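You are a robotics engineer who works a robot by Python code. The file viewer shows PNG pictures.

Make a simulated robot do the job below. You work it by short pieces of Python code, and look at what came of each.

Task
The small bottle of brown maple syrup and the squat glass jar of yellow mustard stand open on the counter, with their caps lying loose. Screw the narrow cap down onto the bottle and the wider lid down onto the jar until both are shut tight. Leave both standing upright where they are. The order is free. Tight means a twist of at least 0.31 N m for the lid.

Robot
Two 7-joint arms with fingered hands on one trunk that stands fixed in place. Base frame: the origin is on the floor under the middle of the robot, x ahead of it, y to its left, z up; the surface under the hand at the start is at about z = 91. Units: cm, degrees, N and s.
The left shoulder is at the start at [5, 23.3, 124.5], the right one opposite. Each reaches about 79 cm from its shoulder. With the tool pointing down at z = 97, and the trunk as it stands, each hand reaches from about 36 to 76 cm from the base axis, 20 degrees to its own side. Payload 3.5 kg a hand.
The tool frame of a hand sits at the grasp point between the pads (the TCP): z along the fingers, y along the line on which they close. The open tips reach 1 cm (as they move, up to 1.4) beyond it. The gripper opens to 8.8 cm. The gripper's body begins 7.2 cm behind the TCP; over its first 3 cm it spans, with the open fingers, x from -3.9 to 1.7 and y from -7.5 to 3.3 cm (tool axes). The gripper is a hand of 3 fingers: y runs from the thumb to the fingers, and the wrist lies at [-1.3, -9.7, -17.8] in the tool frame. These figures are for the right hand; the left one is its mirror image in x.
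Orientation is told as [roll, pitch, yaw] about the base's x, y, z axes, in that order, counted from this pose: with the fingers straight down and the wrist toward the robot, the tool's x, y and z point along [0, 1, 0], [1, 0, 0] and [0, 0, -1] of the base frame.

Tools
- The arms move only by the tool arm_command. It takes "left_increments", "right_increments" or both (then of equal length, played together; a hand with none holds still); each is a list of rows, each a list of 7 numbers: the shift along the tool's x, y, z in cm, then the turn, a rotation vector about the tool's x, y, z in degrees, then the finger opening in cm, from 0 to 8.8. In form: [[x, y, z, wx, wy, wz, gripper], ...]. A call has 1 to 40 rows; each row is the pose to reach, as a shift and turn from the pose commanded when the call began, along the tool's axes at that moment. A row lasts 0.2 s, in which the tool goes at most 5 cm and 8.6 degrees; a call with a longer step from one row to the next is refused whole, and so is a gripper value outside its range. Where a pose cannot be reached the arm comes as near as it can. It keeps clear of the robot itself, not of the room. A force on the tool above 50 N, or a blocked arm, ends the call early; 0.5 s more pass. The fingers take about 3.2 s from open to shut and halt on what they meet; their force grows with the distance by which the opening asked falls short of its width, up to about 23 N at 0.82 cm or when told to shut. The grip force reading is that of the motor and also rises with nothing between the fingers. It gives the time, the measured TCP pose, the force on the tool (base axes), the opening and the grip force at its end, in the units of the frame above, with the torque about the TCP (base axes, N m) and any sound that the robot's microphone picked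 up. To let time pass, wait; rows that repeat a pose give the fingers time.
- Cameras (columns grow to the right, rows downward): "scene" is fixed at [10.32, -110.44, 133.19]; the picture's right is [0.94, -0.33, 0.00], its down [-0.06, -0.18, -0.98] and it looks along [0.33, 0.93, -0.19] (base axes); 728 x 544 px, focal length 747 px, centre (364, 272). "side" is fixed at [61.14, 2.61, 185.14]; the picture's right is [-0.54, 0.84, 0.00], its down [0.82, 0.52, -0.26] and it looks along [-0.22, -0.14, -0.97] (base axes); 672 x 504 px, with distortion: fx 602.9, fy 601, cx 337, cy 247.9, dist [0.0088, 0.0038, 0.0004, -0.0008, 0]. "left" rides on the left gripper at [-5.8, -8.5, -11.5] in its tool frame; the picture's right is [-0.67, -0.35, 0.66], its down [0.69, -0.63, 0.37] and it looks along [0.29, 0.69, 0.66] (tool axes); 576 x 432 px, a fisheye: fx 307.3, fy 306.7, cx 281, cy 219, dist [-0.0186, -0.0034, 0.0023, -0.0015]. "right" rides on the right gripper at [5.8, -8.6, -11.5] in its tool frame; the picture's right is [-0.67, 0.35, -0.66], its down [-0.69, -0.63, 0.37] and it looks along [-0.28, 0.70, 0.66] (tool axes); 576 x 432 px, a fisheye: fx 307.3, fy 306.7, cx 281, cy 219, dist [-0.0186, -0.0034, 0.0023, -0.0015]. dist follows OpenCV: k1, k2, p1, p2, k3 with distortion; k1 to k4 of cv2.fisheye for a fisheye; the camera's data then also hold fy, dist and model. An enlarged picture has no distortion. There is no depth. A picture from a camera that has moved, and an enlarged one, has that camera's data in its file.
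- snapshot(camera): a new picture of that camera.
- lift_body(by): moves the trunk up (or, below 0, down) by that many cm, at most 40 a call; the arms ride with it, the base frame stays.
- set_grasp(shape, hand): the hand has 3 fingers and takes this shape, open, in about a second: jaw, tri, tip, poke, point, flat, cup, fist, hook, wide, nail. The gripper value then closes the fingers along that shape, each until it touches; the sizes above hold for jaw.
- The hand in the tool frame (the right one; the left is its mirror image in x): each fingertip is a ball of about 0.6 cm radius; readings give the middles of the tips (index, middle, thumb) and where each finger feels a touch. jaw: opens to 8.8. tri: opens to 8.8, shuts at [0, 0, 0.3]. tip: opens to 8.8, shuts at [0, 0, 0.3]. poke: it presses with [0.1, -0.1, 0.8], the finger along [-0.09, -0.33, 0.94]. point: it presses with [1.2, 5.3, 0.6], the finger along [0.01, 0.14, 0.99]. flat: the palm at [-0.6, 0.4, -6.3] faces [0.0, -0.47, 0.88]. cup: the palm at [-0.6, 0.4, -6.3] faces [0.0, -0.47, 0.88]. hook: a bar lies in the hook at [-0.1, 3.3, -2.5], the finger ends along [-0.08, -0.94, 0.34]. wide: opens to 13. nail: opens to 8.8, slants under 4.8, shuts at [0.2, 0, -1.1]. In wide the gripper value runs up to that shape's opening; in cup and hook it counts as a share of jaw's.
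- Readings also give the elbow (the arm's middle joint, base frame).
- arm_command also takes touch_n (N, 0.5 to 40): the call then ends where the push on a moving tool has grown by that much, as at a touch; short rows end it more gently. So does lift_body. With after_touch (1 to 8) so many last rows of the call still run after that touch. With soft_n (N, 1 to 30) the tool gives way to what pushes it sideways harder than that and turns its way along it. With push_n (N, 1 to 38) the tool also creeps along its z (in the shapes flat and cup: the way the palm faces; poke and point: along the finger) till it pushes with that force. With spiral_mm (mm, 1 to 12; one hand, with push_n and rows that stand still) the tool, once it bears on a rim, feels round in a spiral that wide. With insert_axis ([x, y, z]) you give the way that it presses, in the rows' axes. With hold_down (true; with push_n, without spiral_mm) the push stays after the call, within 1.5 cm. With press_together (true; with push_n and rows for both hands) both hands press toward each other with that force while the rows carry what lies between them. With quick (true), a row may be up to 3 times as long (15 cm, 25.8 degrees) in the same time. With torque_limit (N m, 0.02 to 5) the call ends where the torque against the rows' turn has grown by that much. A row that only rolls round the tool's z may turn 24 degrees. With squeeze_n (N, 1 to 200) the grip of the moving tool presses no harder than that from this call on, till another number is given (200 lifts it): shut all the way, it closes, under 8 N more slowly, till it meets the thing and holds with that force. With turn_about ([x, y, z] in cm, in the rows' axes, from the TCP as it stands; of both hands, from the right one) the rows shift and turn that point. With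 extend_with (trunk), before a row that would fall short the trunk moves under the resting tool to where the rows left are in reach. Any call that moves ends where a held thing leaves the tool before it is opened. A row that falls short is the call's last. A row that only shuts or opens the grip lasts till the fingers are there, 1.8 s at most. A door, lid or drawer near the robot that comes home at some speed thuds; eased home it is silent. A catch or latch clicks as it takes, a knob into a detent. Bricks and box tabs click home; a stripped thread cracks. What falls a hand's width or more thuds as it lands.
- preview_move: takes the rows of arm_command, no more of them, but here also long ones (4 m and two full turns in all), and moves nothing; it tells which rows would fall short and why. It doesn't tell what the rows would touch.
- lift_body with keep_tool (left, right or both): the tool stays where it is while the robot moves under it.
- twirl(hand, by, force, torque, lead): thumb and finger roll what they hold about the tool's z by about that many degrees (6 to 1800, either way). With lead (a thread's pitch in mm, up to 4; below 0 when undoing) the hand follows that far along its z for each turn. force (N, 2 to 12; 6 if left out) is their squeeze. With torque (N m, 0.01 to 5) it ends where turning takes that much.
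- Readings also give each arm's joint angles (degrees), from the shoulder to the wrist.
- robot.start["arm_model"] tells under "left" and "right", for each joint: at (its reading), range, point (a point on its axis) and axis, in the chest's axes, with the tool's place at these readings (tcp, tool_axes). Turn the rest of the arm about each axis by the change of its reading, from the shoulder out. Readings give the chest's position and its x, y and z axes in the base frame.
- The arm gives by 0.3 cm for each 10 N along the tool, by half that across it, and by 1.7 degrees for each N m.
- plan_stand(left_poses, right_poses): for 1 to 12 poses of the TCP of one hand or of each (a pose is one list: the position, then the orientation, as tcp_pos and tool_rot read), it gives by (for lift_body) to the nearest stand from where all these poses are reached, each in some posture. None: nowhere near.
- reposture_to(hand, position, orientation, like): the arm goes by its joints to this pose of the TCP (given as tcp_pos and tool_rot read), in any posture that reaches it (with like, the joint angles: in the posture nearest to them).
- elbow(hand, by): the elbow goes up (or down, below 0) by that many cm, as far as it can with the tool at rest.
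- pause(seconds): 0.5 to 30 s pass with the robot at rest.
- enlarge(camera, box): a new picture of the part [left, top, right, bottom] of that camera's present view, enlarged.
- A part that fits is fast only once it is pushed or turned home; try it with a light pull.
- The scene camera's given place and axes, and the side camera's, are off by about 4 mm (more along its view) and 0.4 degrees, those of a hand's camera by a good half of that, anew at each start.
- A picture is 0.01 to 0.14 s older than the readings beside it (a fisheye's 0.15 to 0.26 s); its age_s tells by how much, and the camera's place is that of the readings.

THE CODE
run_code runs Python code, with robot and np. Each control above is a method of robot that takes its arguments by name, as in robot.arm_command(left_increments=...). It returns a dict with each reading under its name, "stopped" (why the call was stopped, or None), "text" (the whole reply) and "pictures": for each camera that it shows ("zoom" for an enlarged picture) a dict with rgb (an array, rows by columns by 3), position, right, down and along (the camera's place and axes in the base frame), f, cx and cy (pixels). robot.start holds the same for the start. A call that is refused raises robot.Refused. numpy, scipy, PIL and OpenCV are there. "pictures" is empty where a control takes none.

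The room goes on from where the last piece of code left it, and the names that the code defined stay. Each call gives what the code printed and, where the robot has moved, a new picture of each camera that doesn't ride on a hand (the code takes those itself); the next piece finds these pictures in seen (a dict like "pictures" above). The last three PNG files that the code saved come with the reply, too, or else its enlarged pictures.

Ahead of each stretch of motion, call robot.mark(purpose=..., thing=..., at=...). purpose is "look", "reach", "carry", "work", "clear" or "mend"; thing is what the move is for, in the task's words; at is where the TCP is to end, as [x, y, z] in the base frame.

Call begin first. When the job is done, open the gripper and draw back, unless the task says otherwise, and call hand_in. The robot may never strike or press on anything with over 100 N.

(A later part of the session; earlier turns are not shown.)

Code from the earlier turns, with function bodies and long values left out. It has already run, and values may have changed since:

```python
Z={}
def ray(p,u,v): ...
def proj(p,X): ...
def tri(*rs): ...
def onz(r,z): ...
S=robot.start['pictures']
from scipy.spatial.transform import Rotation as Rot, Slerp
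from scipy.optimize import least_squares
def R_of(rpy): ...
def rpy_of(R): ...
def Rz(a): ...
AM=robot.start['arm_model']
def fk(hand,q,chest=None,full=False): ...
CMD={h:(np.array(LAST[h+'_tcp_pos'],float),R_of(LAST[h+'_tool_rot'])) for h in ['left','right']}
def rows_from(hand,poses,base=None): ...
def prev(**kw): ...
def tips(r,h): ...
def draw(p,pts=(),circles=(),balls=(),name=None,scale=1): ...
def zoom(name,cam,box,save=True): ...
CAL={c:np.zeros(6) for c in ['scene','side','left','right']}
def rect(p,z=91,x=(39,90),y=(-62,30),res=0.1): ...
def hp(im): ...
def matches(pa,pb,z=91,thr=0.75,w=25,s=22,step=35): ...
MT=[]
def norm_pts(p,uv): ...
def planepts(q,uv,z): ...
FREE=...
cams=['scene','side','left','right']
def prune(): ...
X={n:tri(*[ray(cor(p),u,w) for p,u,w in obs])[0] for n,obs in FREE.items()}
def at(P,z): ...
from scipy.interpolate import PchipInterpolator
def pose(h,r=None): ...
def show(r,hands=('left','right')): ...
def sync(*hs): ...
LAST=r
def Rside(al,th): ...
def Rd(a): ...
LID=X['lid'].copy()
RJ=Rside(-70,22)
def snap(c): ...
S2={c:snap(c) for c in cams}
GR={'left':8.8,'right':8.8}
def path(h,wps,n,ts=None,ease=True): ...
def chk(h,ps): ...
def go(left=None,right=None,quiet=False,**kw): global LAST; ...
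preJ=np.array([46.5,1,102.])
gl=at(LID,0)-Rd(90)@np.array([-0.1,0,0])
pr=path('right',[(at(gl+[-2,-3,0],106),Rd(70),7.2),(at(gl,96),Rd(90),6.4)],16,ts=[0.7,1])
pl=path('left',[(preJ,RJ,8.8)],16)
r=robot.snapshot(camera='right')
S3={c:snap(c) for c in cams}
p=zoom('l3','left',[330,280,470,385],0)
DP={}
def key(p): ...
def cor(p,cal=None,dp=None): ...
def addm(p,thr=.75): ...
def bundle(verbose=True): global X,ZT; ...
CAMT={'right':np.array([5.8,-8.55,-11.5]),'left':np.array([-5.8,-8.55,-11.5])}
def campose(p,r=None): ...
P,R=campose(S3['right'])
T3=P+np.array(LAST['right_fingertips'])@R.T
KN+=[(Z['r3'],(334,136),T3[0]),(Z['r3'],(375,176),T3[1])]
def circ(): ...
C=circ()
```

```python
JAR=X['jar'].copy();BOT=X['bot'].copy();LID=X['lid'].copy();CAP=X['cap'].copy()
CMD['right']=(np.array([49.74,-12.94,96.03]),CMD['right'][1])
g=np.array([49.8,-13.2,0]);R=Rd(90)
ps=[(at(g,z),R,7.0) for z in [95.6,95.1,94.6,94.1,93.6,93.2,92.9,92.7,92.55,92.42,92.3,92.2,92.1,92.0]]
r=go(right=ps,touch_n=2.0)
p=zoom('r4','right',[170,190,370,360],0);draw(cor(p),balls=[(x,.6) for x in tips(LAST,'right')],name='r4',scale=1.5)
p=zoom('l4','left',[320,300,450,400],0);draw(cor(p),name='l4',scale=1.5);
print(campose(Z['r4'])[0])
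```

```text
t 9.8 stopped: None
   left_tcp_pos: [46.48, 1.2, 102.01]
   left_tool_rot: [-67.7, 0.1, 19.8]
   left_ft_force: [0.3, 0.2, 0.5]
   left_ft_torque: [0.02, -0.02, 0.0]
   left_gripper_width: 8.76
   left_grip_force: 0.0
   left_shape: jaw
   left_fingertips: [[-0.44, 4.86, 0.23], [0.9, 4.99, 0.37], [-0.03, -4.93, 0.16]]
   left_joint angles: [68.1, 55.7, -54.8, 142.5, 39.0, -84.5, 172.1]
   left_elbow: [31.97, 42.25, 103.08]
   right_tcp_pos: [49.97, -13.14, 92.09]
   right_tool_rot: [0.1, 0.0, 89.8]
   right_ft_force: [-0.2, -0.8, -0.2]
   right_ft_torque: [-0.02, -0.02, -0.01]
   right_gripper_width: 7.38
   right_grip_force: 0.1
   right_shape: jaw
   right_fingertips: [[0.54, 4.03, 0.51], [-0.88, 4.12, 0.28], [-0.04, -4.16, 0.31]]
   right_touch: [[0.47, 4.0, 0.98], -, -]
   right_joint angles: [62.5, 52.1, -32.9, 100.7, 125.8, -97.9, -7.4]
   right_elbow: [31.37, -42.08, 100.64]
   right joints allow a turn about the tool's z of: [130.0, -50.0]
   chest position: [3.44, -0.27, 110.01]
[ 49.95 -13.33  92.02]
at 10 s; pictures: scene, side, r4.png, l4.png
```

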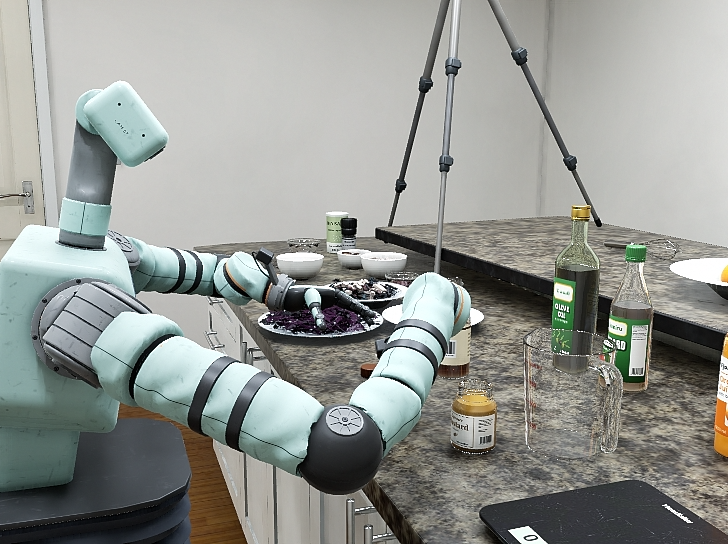

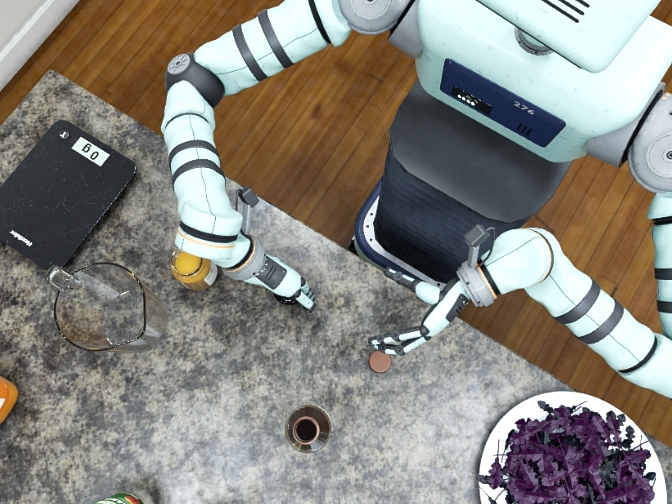

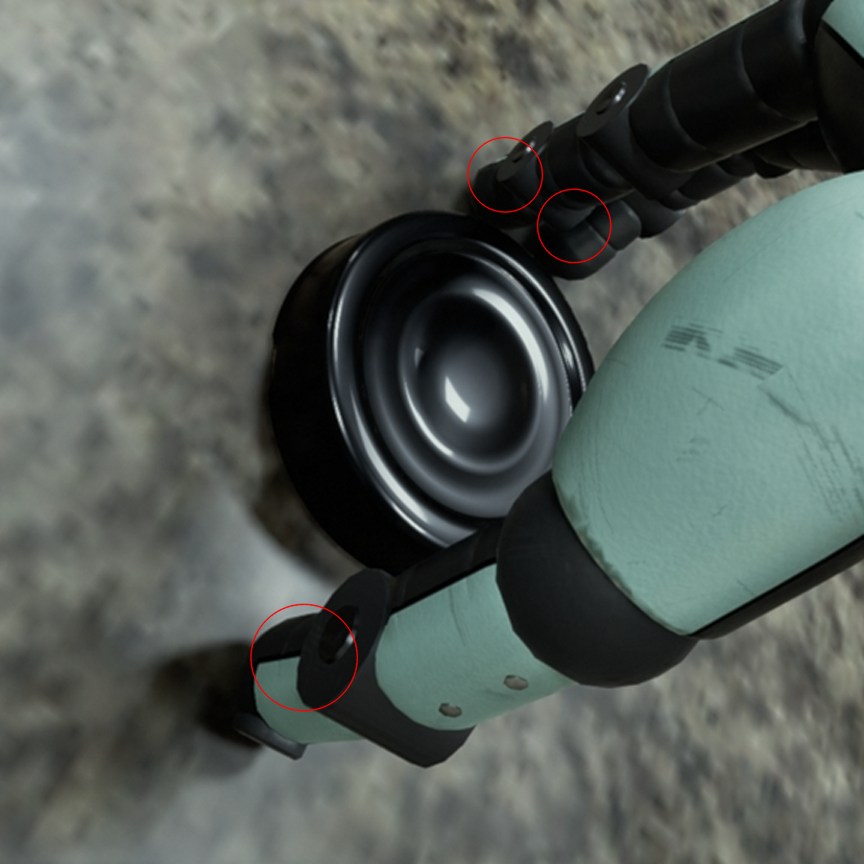

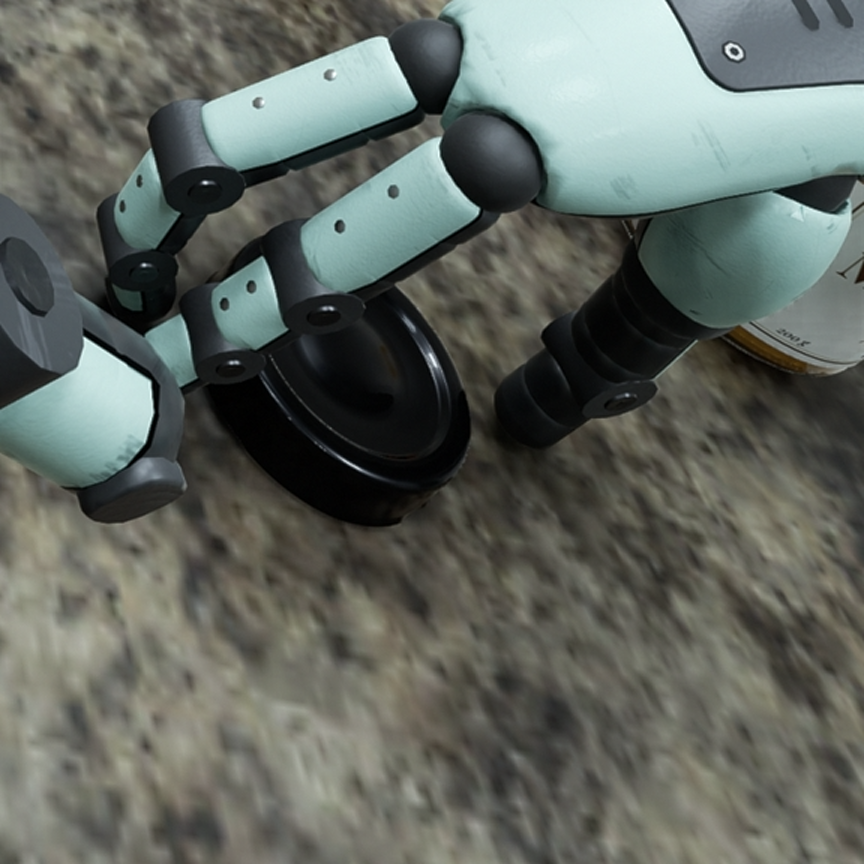

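```python
P,R=CMD['right'];P=P+[-0.08,0,0.07]
r=go(right=[(P,R,6.4),(P,R,5.8),(P,R,5.2),(P,R,0),(P,R,0),(P,R,0)],squeeze_n=14)
p=zoom('r5','right',[170,190,370,360],0);draw(cor(p),name='r5',scale=1.5)
p=zoom('l5','left',[320,300,450,400],0);draw(cor(p),name='l5',scale=1.5);
print(campose(Z['r5'])[0])
```

```text
t 12.7 stopped: None
   left_tcp_pos: [46.49, 1.2, 102.01]
   left_tool_rot: [-67.7, 0.1, 19.8]
   left_ft_force: [0.5, 0.3, -0.5]
   left_mean force: [-0.15, 0.1, -0.11]
   left_ft_torque: [-0.01, -0.01, 0.02]
   left_gripper_width: 8.76
   left_grip_force: 0.1
   left_shape: jaw
   left_fingertips: [[-0.44, 4.86, 0.23], [0.9, 4.99, 0.37], [-0.03, -4.93, 0.16]]
   left_joint angles: [68.1, 55.7, -54.8, 142.5, 39.0, -84.6, 172.1]
   left_elbow: [31.97, 42.25, 103.08]
   right_tcp_pos: [50.02, -13.33, 92.04]
   right_tool_rot: [0.1, 0.0, 89.8]
   right_ft_force: [-1.0, -0.4, 0.3]
   right_mean force: [-0.03, 0.16, 0.11]
   right_ft_torque: [-0.02, 0.01, -0.03]
   right_gripper_width: 4.26
   right_grip_force: 13.9
   right_shape: jaw
   right_fingertips: [[0.48, 2.5, 0.22], [-1.1, 2.48, 0.35], [0.03, -3.06, 0.26]]
   right_touch: [[0.46, 2.19, 0.26], [-0.9, 2.2, 0.25], [-0.07, -2.7, 0.17]]
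   right_joint angles: [62.4, 52.2, -32.9, 100.8, 125.9, -98.0, -7.4]
   right_elbow: [31.33, -41.9, 100.77]
   right joints allow a turn about the tool's z of: [130.0, -50.0]
   chest position: [3.44, -0.27, 110.01]
[ 49.96 -13.25  92.08]
at 13 s; pictures: scene, side, r5.png, l5.png
```

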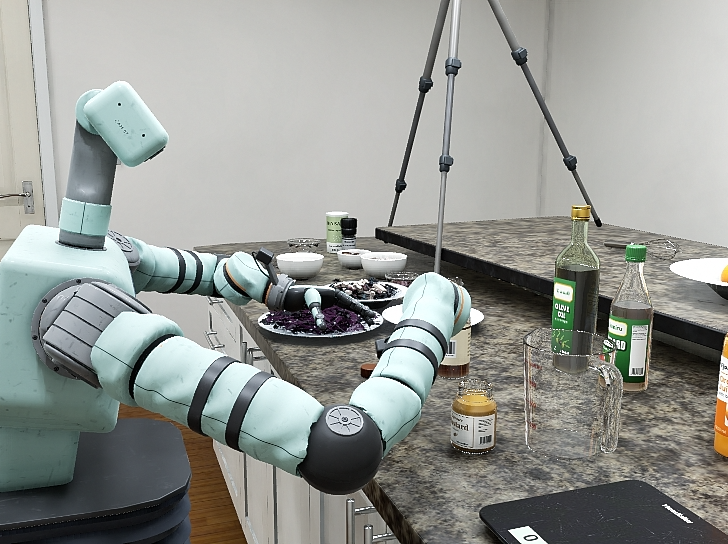

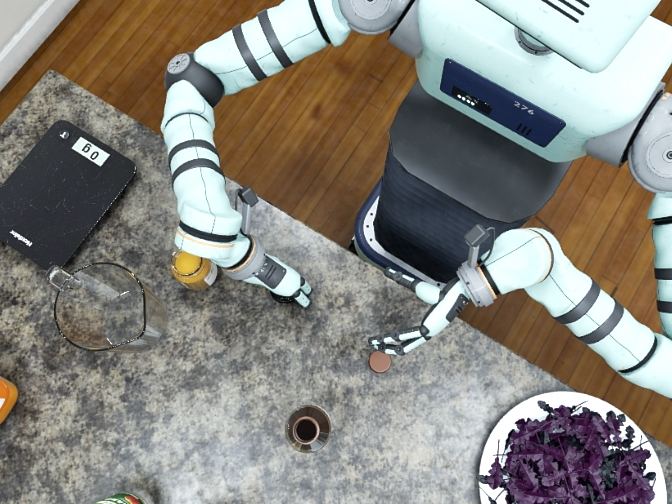

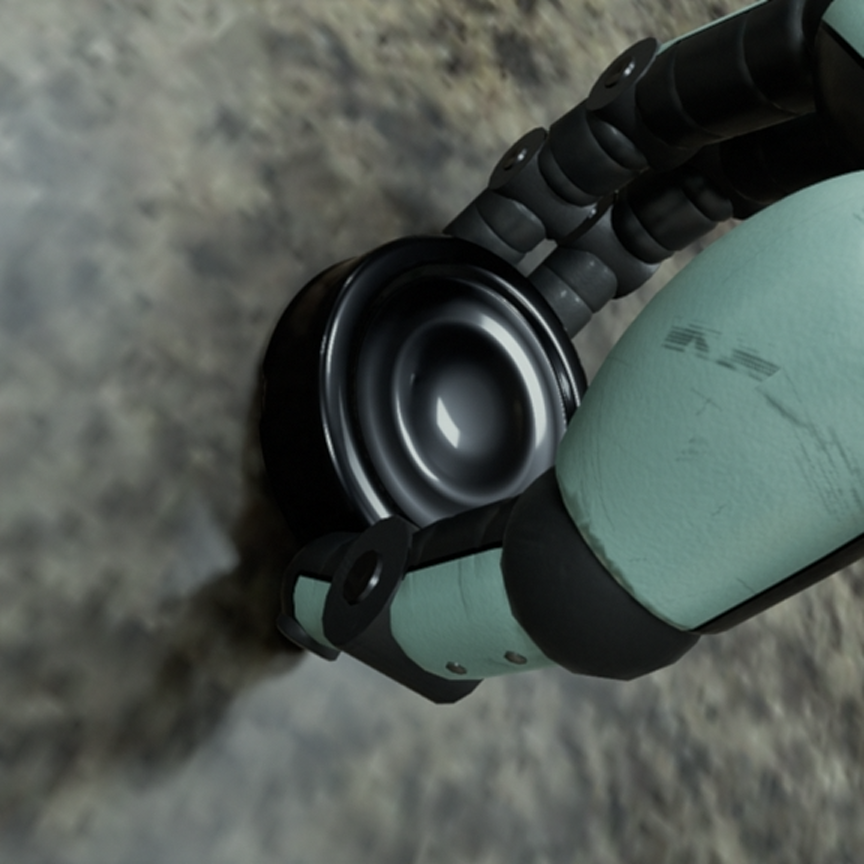

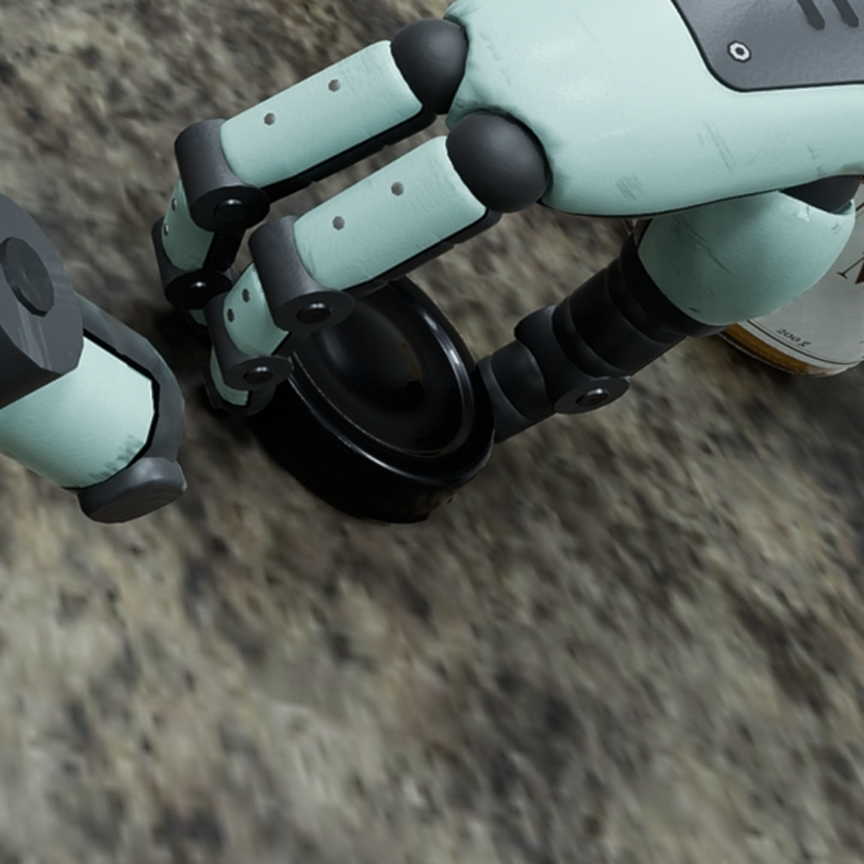

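```python
def ccen(T):
    T=np.array(T)[:,:2];A=2*(T[1:]-T[0]);b=(T[1:]**2).sum(1)-(T[0]**2).sum();c=np.linalg.solve(A,b);return c,np.linalg.norm(T[0]-c)
c,rr=ccen(LAST['right_fingertips']);print(c,rr)
off=np.array([c[0],c[1],0])
CMD['right']=(np.array([49.93,-13.24,92.08]),CMD['right'][1])
CMD['left']=((pose('left')[0]+campose(Z['l5'])[0]+CMD['left'][0])/3,CMD['left'][1])
R=Rd(90);T=at(JAR,101.8)-R@off
HJ=at(JAR,94.4)
pr=path('right',[([50.1,-13.6,96.5],R,0),([52.3,-19,102.6],R,0),(T,R,0)],13,ts=[.25,.6,1])
pr+=[pr[-1]]*4
pl=[(CMD['left'][0],CMD['left'][1],8.8)]*5+path('left',[(HJ-6*RJ[:,2],RJ,8.8)],12)
print(chk('right',pr),chk('left',pl));pv=prev(left=pl,right=pr)
if 'every row' in pv['text']:
    robot.mark(purpose='carry',thing='wider lid',at=list(map(float,at(T,99.9))))
    r=go(left=pl,right=pr)
    S4={c:snap(c) for c in cams}
    draw(cor(S4['right']),circles=C[4:7],name='r',scale=2);draw(cor(S4['left']),circles=C[4:7],name='l',scale=2);
```

```text
[-0.28 -0.24] 2.8394150103706357
[2.96 0.  ] [2.69 0.  ]
every row is in reach
left fingertips at the last pose, as now bent (base frame): [[58.3, -19.9, 97.0], [58.2, -19.5, 95.7], [48.9, -23.1, 96.6]]
right fingertips at the last pose, as now bent (base frame): [[54.6, -23.8, 101.5], [56.1, -23.8, 101.5], [55.1, -29.4, 101.5]]
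t 17.2 stopped: None
   left_tcp_pos: [53.41, -21.45, 96.86]
   left_tool_rot: [-67.7, 0.1, 19.8]
   left_ft_force: [0.2, -0.2, -0.2]
   left_ft_torque: [0.0, -0.01, 0.03]
   left_gripper_width: 8.76
   left_grip_force: 0.0
   left_shape: jaw
   left_fingertips: [[-0.44, 4.86, 0.23], [0.9, 4.99, 0.37], [-0.03, -4.93, 0.16]]
   left_joint angles: [66.9, 4.1, -52.0, 94.3, 16.8, -78.3, 151.4]
   left_elbow: [33.23, 17.88, 92.59]
   right_tcp_pos: [54.96, -26.25, 101.68]
   right_tool_rot: [0.1, 0.0, 89.8]
   right_ft_force: [-0.5, 0.3, -0.2]
   right_ft_torque: [-0.01, -0.01, -0.01]
   right_gripper_width: 4.23
   right_grip_force: 13.8
   right_shape: jaw
   right_fingertips: [[0.48, 2.5, 0.22], [-1.1, 2.48, 0.35], [0.03, -3.06, 0.26]]
   right_touch: [[0.44, 2.17, 0.3], [-0.88, 2.24, 0.31], [-0.06, -2.76, 0.24]]
   right_joint angles: [73.8, 63.1, -30.4, 78.2, 150.3, -118.5, -15.1]
   right_elbow: [31.03, -44.31, 108.32]
   left joints allow a turn about the tool's z of: [80.0, -40.0]
   right joints allow a turn about the tool's z of: [190.0, -10.0]
   chest position: [3.55, -0.16, 109.9]
at 17 s; pictures: scene, side, r.png, l.png
```

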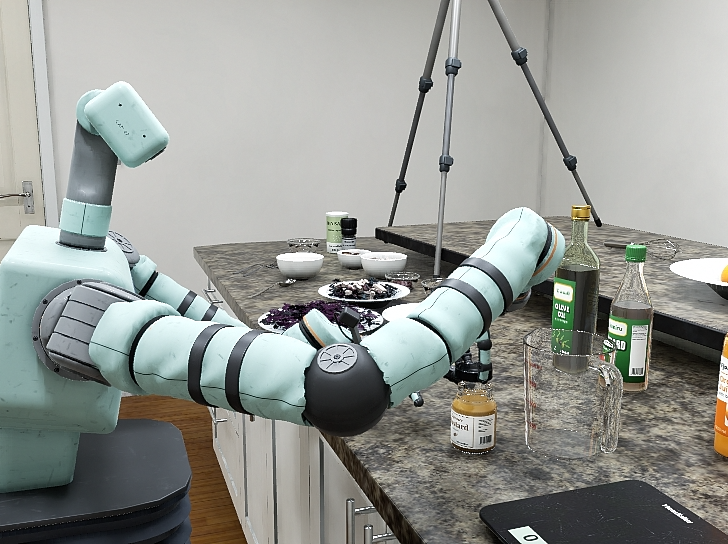

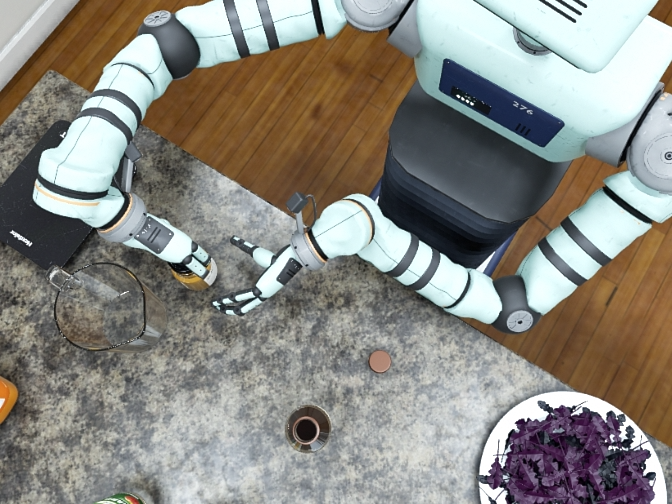

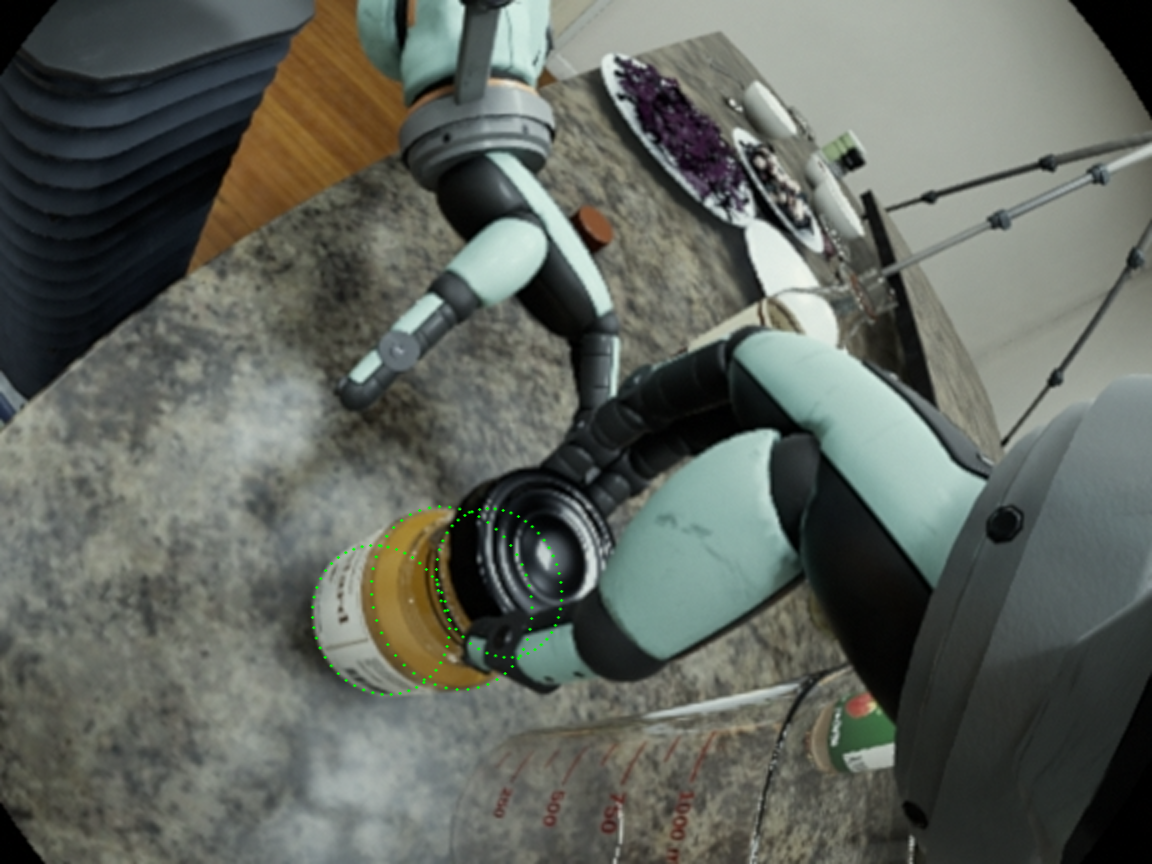

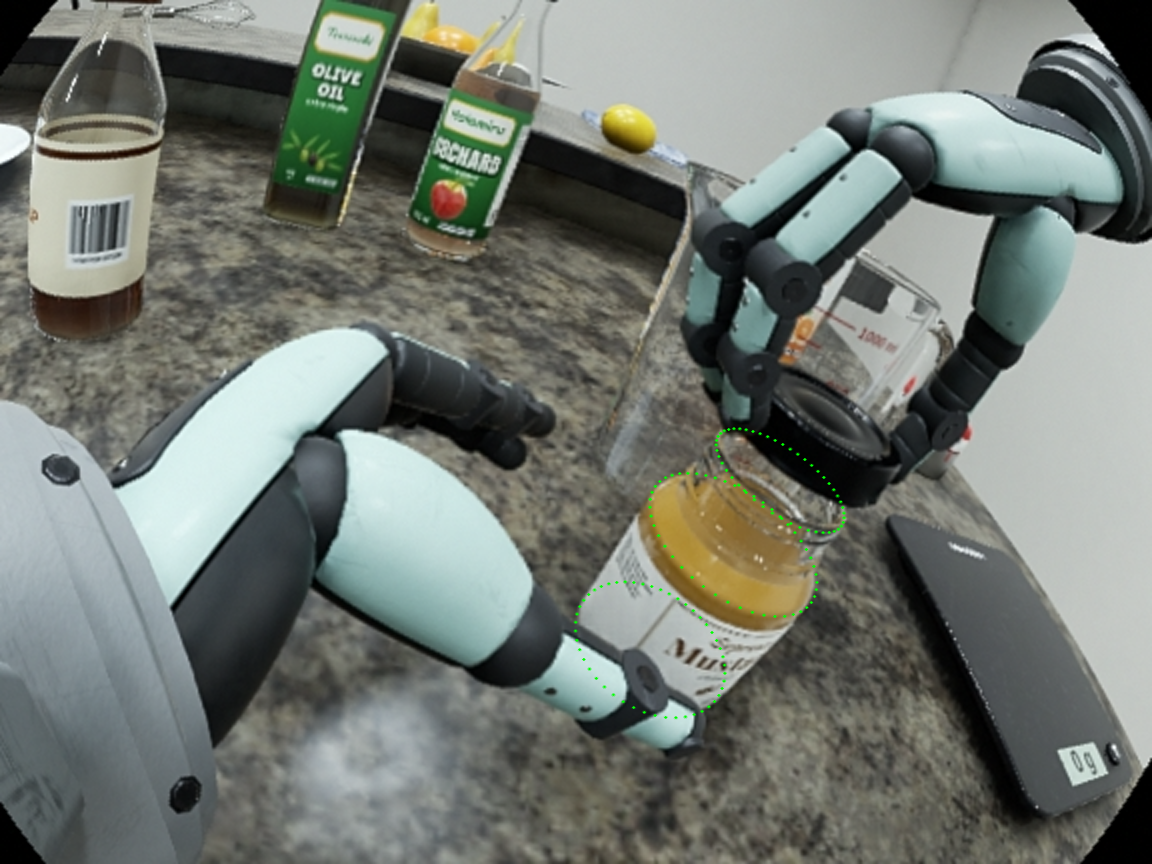

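```python
def ik(h,P,R,q0,w=0.02,elbow_z=None):
    rg=np.array(AM[h]['range']);q0=np.clip(q0,rg[:,0]+.01,rg[:,1]-.01)
    def f(q):
        p,r,pts=fk(h,q,full=True)
        e=np.r_[p-P,Rot.from_matrix(r.T@R).as_rotvec(degrees=True)*.5,w*.1*(q-q0)]
        if elbow_z is not None: e=np.r_[e,.1*(pts[3][2]-elbow_z)]
        return e
    s=least_squares(f,q0,bounds=(rg[:,0],rg[:,1]));return s.x,np.linalg.norm(s.fun[:6]),fk(h,s.x,full=True)[2]
CH=(np.array(LAST['chest position']),np.array(LAST['chest axes']).T)
q0=np.array(LAST['left_joint angles'])
print(fk('left',q0,full=True)[2])
for ez in [None,88,90,92,95,98,102,106]:
    q,e,pts=ik('left',HJ,RJ,q0,elbow_z=ez);print(ez,q,round(e,2),pts[3],pts[5],np.hypot(39.4-pts[3][0],max(0,pts[3][2]-91)))
for al in [-60,-45,-30]:
  RB=Rside(al,22)
  for ez in [None,92,98,104,110]:
    q,e,pts=ik('left',at(BOT,98.5),RB,q0,elbow_z=ez);print(al,ez,q,round(e,2),pts[3],pts[5],np.hypot(39.4-pts[3][0],max(0,pts[3][2]-91)))
zoom('e','side',[400,240,580,375]);
```

```text
[array([  7.17,  17.24, 109.26]), array([  9.2 ,  23.62, 110.03]), array([ 16.35,  22.7 , 104.58]), array([33.45, 17.86, 92.87]), array([36.61,  9.03, 94.89]), array([ 38.42,  -8.68, 102.69]), array([ 42.91, -11.38, 101.03])]
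None [ 72.26  -3.37 -55.05  75.63   9.82 -67.24 154.57] 0.0 [33.26 13.36 94.79] [ 40.58 -13.95  99.89] 7.2116719303904
88 [ 53.58 -23.   -28.58  74.64  -7.73 -57.86 118.76] 0.01 [24.45  7.45 89.49] [ 40.57 -13.94  99.88] 14.94502871244896
90 [ 58.6  -16.2  -36.51  74.92  -2.46 -61.56 130.03] 0.0 [27.33  9.64 90.24] [ 40.58 -13.95  99.89] 12.074059233865615
92 [ 65.09  -9.24 -45.68  75.29   3.73 -64.92 142.52] 0.0 [30.47 11.78 92.07] [ 40.58 -13.95  99.89] 8.990751067997797
95 [ 72.77  -3.02 -55.7   75.66  10.23 -67.36 155.37] 0.0 [33.43 13.44 95.  ] [ 40.58 -13.95  99.89] 7.1821362444795245
98 [ 79.52   0.97 -64.09  75.91  15.29 -68.42 165.48] 0.0 [35.39 14.24 97.96] [ 40.58 -13.95  99.89] 8.03423330167396
102 [ 84.3    3.06 -69.82  76.03  18.6  -68.63 172.  ] 0.03 [ 36.43  14.47 100.18] [ 40.6  -13.95  99.92] 9.647025848843606
106 [ 84.51   3.13 -69.94  75.98  18.84 -68.56 172.  ] 0.09 [ 36.47  14.47 100.28] [ 40.64 -13.95  99.97] 9.732781520609457
-60 None [ 61.86  34.33 -40.24 100.17  29.24 -64.08 141.97] 0.0 [33.58 33.97 95.41] [ 48.89  11.23 103.99] 7.300932783671109
-60 92 [ 56.67  26.77 -30.76  99.87  28.97 -66.38 131.16] 0.0 [32.26 31.37 92.03] [ 48.89  11.23 103.99] 7.211636578837278
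-60 98 [ 66.13  38.84 -47.19 100.39  29.06 -62.46 149.34] 0.0 [34.39 35.28 97.98] [ 48.89  11.23 103.99] 8.596278141122545
-60 104 [ 77.3   46.32 -63.66 100.84  27.68 -59.03 165.34] 0.0 [ 35.8   36.8  103.94] [ 48.89  11.23 103.99] 13.435034073050605
-60 110 [ 82.8   48.46 -71.19 100.95  26.91 -57.56 172.  ] 0.07 [ 36.27  36.91 106.58] [ 48.93  11.25 104.05] 15.889293226400081
-45 None [ 59.44  22.83 -36.3  100.5   18.94 -84.95 152.79] 0.0 [33.13 28.84 92.27] [ 46.92   6.53 103.99] 6.3934492777755825
-45 92 [ 59.    22.18 -35.56 100.48  18.54 -84.84 151.87] 0.0 [32.99 28.61 92.  ] [ 46.92   6.53 103.99] 6.492734963151555
-45 98 [ 69.14  33.48 -51.18 101.    25.92 -85.8  169.27] 0.0 [35.59 32.23 97.96] [ 46.92   6.53 103.99] 7.936392714953801
-45 104 [ 71.32  35.18 -54.14 101.04  27.22 -85.58 172.  ] 0.08 [35.98 32.66 99.19] [ 46.96   6.56 104.05] 8.870293142464659
-45 110 [ 71.59  35.39 -54.37 100.99  27.5  -85.4  172.  ] 0.18 [36.03 32.71 99.35] [ 47.02   6.6  104.12] 9.000952565803422
-30 None [  59.12   10.68  -33.4    95.63    7.98 -100.75  160.99] 0.0 [32.42 22.84 90.64] [ 46.23   1.47 103.99] 6.984931542147116
-30 92 [  61.64   14.44  -37.6    95.78   12.71 -103.15  166.61] 0.0 [33.47 24.24 91.98] [ 46.23   1.48 103.99] 6.010078619903065
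-30 98 [  64.44   17.98  -41.87   95.89   17.41 -105.11  172.  ] 0.05 [34.48 25.48 93.5 ] [ 46.26   1.49 104.03] 5.525237210544373
-30 104 [  64.59   18.09  -41.94   95.83   17.62 -105.09  172.  ] 0.12 [34.52 25.51 93.58] [ 46.3    1.5  104.07] 5.518019537097687
-30 110 [  64.74   18.21  -42.01   95.78   17.84 -105.07  172.  ] 0.19 [34.57 25.55 93.66] [ 46.34   1.52 104.12] 5.512660778848627
at 17 s; pictures: e.png
```

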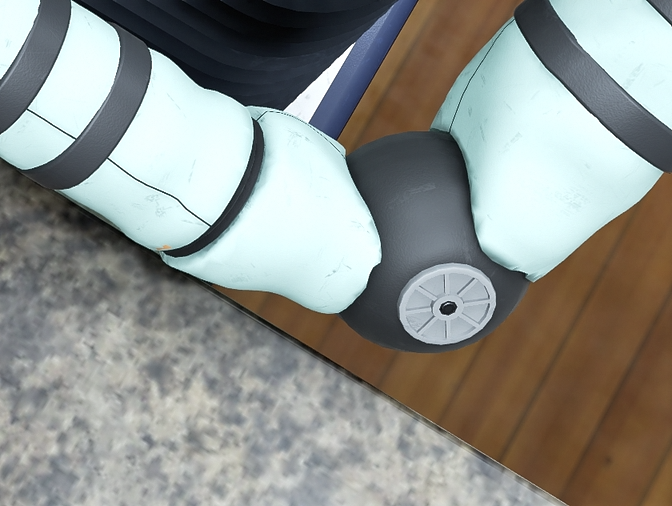

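```python
def clear(pts):
    m=[]
    for a,b in [(pts[3],pts[4]),(pts[4],pts[5])]:
        for t in np.linspace(0,1,8):
            p=a+(b-a)*t;m.append(np.hypot(max(0,39.4-p[0]),max(0,p[2]-91.05)))
    return round(min(m),2)
def armclear(h):
    global CH
    CH=(np.array(LAST['chest position']),np.array(LAST['chest axes']).T)
    return clear(fk(h,LAST[h+'_joint angles'],full=True)[2])
print(armclear('left'))
for ez in [None,90,92,95,98,102]:
    q,e,pts=ik('left',HJ,RJ,q0,elbow_z=ez);print(ez,clear(pts))
robot.mark(purpose='reach',thing='jar of mustard',at=list(map(float,HJ)))
r=robot.elbow(hand='left',by=5);LAST=r;show(r,['left']);print(armclear('left'))
q,e,pts=ik('left',HJ,RJ,np.array(LAST['left_joint angles']));print(q,clear(pts))
```

```text
4.75
None 4.72
90 5.37
92 4.71
95 4.81
98 6.63
102 8.32
t 18.1 stopped: None
   left_tcp_pos: [53.42, -21.4, 96.76]
   left_tool_rot: [-67.9, -0.1, 20.1]
   left_ft_force: [-0.1, -0.4, -0.5]
   left_ft_torque: [0.0, -0.03, 0.01]
   left_gripper_width: 8.76
   left_grip_force: 0.1
   left_shape: jaw
   left_fingertips: [[-0.44, 4.86, 0.23], [0.9, 4.99, 0.37], [-0.03, -4.93, 0.16]]
   left_joint angles: [75.7, 10.2, -61.4, 94.5, 21.5, -79.0, 164.6]
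   left_elbow: [36.27, 19.66, 97.08]
   chest position: [3.53, -0.17, 109.93]
6.78
[ 79.87   1.17 -64.59  75.88  15.52 -68.38 166.05] 6.78
at 18 s; pictures: scene, side
```

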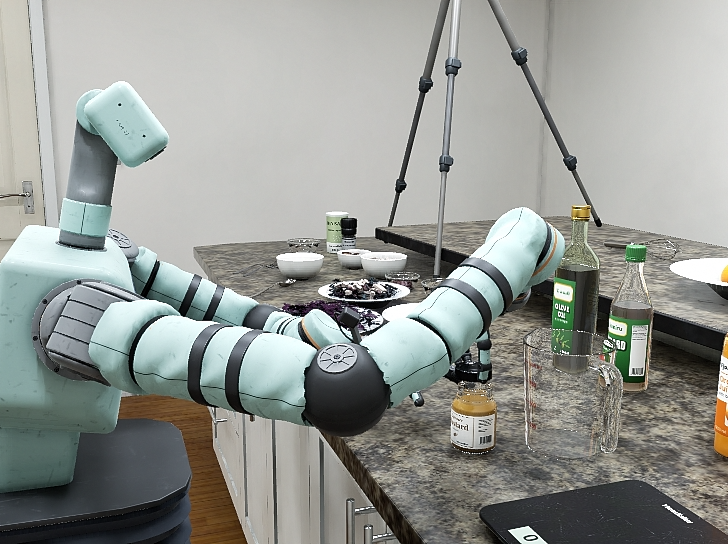

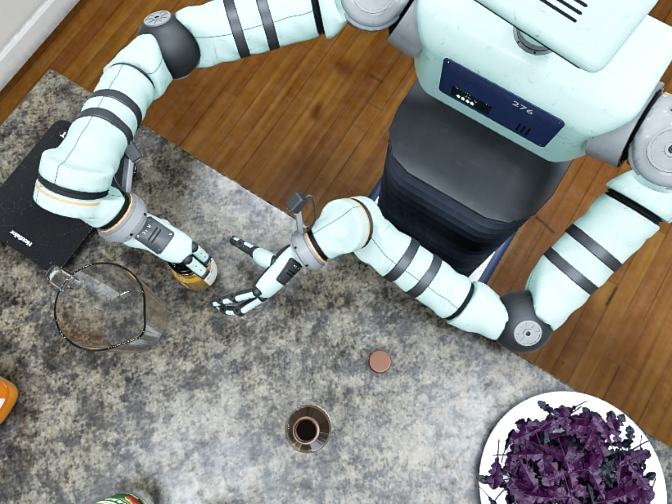

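```python
CMD['left']=((pose('left')[0]+campose(snap('left'))[0]+CMD['left'][0])/3,RJ)
HJ=at(JAR,94.4)+0.15*RJ[:,1]
r=go(left=path('left',[(HJ,RJ,8.0)],7),quiet=True);show(r,['left']);print(armclear('left'),HJ)
S5={c:snap(c) for c in cams}
draw(cor(S5['right']),circles=C[4:7],name='r',scale=2);draw(cor(S5['left']),circles=C[4:7],name='l',scale=2);
zoom('s','scene',[420,340,560,465]);
```

```text
t 19.8 stopped: None
   left_tcp_pos: [55.44, -26.58, 94.35]
   left_tool_rot: [-67.8, -0.2, 19.9]
   left_ft_force: [0.6, 0.3, 0.4]
   left_ft_torque: [0.0, -0.01, 0.02]
   left_gripper_width: 7.76
   left_grip_force: 0.0
   left_shape: jaw
   left_fingertips: [[-0.49, 4.58, 0.26], [0.93, 4.57, 0.24], [0.03, -4.69, 0.16]]
   left_joint angles: [78.4, 0.7, -62.3, 76.8, 14.9, -68.9, 163.4]
   left_elbow: [34.89, 14.35, 97.46]
   left joints allow a turn about the tool's z of: [70.0, -40.0]
   chest position: [3.56, -0.2, 109.88]
6.39 [ 55.62 -26.53  94.4 ]
at 20 s; pictures: scene, side, r.png, l.png, s.png
```

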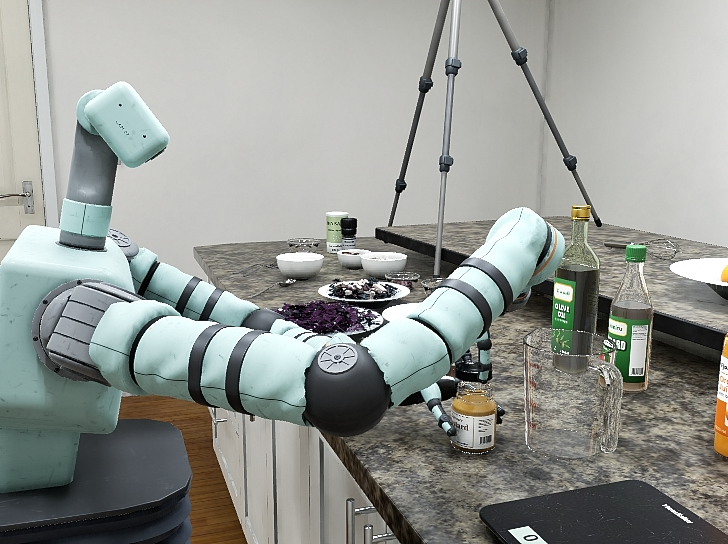

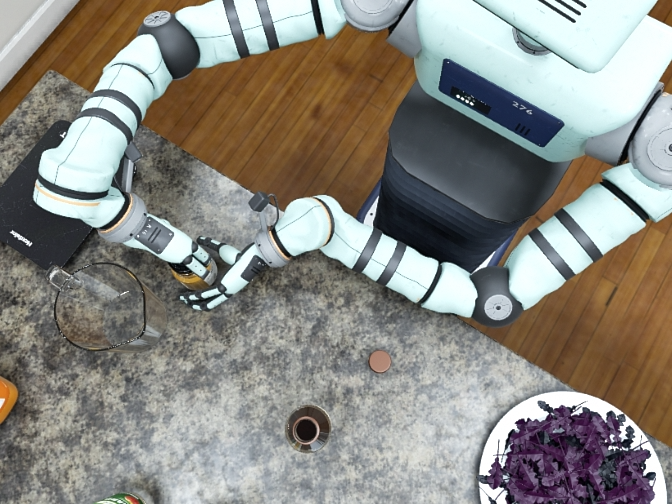

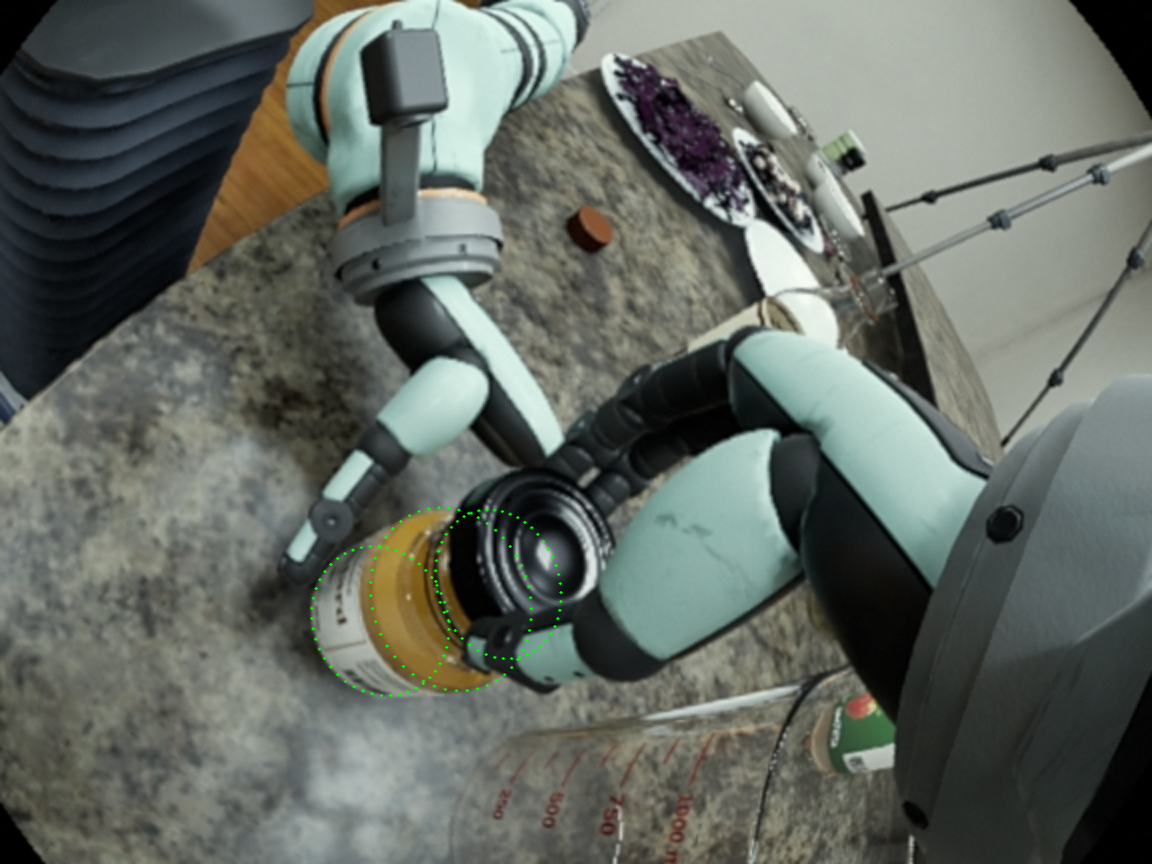

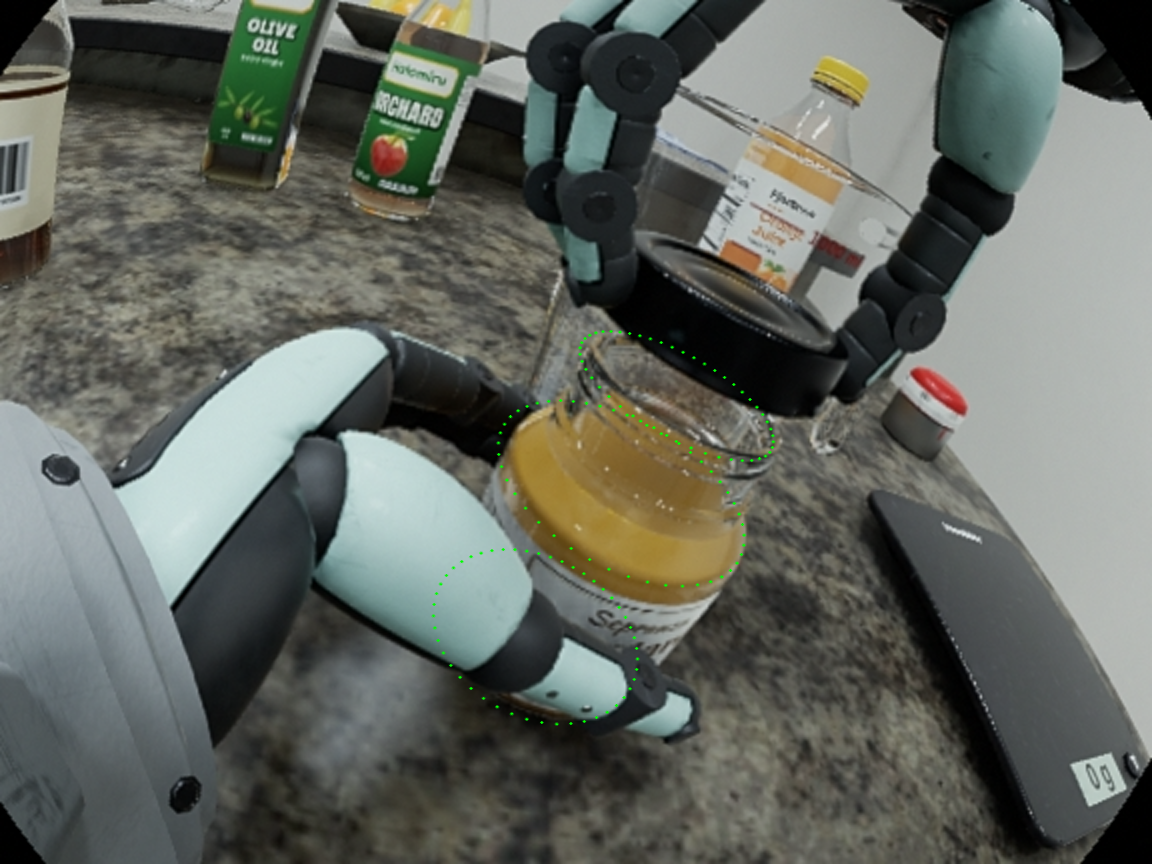

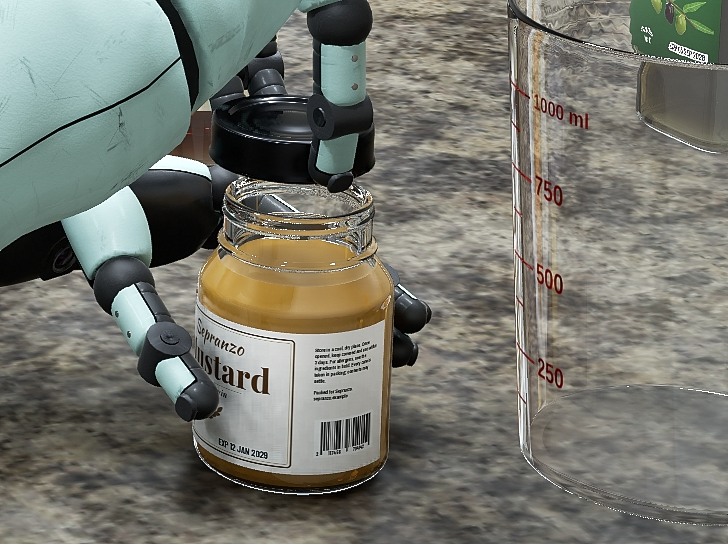

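```python
P,R=CMD['left']
r=go(left=[(P,R,g) for g in [7.5,7.0,6.5,6.1,0,0]],squeeze_n=200)
GR['left']=0
def around(name,cam,Xc,half):
    u,v=proj(snap(cam),Xc)[0];W,H={'scene':(728,544),'side':(672,504)}.get(cam,(576,432))
    return zoom(name,cam,[max(0,u-half),max(0,v-half*.75),min(W,u+half),min(H,v+half*.75)],0)
Pt=(pose('right')[0]+campose(snap('right'))[0])/2;print(Pt,CMD['right'][0])
Lc=Pt+pose('right')[1]@off;print(Lc)
CC=[(JAR,2.2),(Lc+[0,0,0.1],2.38),(Lc-[0,0,1.03],2.42)]
for n,c,hf in [('s6','scene',45),('l6','left',95),('r6','right',90)]:
    draw(cor(around(n,c,at(JAR,100),hf)),circles=CC,name=n,scale=2 if c!='scene' else 1.5)
```

```text
t 22.6 stopped: None
   left_tcp_pos: [55.44, -26.55, 94.37]
   left_tool_rot: [-67.8, -0.2, 19.9]
   left_ft_force: [0.7, -0.6, -0.3]
   left_mean force: [0.11, -0.05, -0.16]
   left_ft_torque: [0.03, 0.0, -0.01]
   left_gripper_width: 4.78
   left_grip_force: 23.1
   left_shape: jaw
   left_fingertips: [[-0.48, 3.11, 0.34], [0.87, 3.06, 0.35], [-0.01, -3.32, 0.34]]
   left_touch: [[-0.49, 2.81, 0.36], [0.98, 2.82, 0.28], [-0.02, -3.0, 0.17]]
   left_joint angles: [78.3, 0.7, -62.3, 76.8, 14.9, -69.0, 163.4]
   left_elbow: [34.89, 14.35, 97.46]
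   right_tcp_pos: [55.0, -26.26, 101.65]
   right_tool_rot: [0.1, 0.0, 89.8]
   right_ft_force: [0.8, 0.1, -0.3]
   right_mean force: [-0.04, 0.17, 0.04]
   right_ft_torque: [-0.01, 0.0, 0.02]
   right_gripper_width: 4.15
   right_grip_force: 14.2
   right_shape: jaw
   right_fingertips: [[0.48, 2.5, 0.22], [-0.9, 2.54, 0.4], [0.03, -3.06, 0.26]]
   right_touch: [[0.42, 2.22, 0.39], [-0.81, 2.17, 0.37], [-0.18, -2.63, 0.3]]
   right_joint angles: [73.8, 63.1, -30.4, 78.3, 150.2, -118.4, -15.0]
   right_elbow: [31.03, -44.31, 108.32]
   left joints allow a turn about the tool's z of: [70.0, -40.0]
   chest position: [3.56, -0.19, 109.89]
[ 55.02 -26.22 101.63] [ 55.2  -26.35 101.8 ]
[ 55.29 -26.45 101.63]
at 23 s; pictures: scene, side, s6.png, l6.png, r6.png
```

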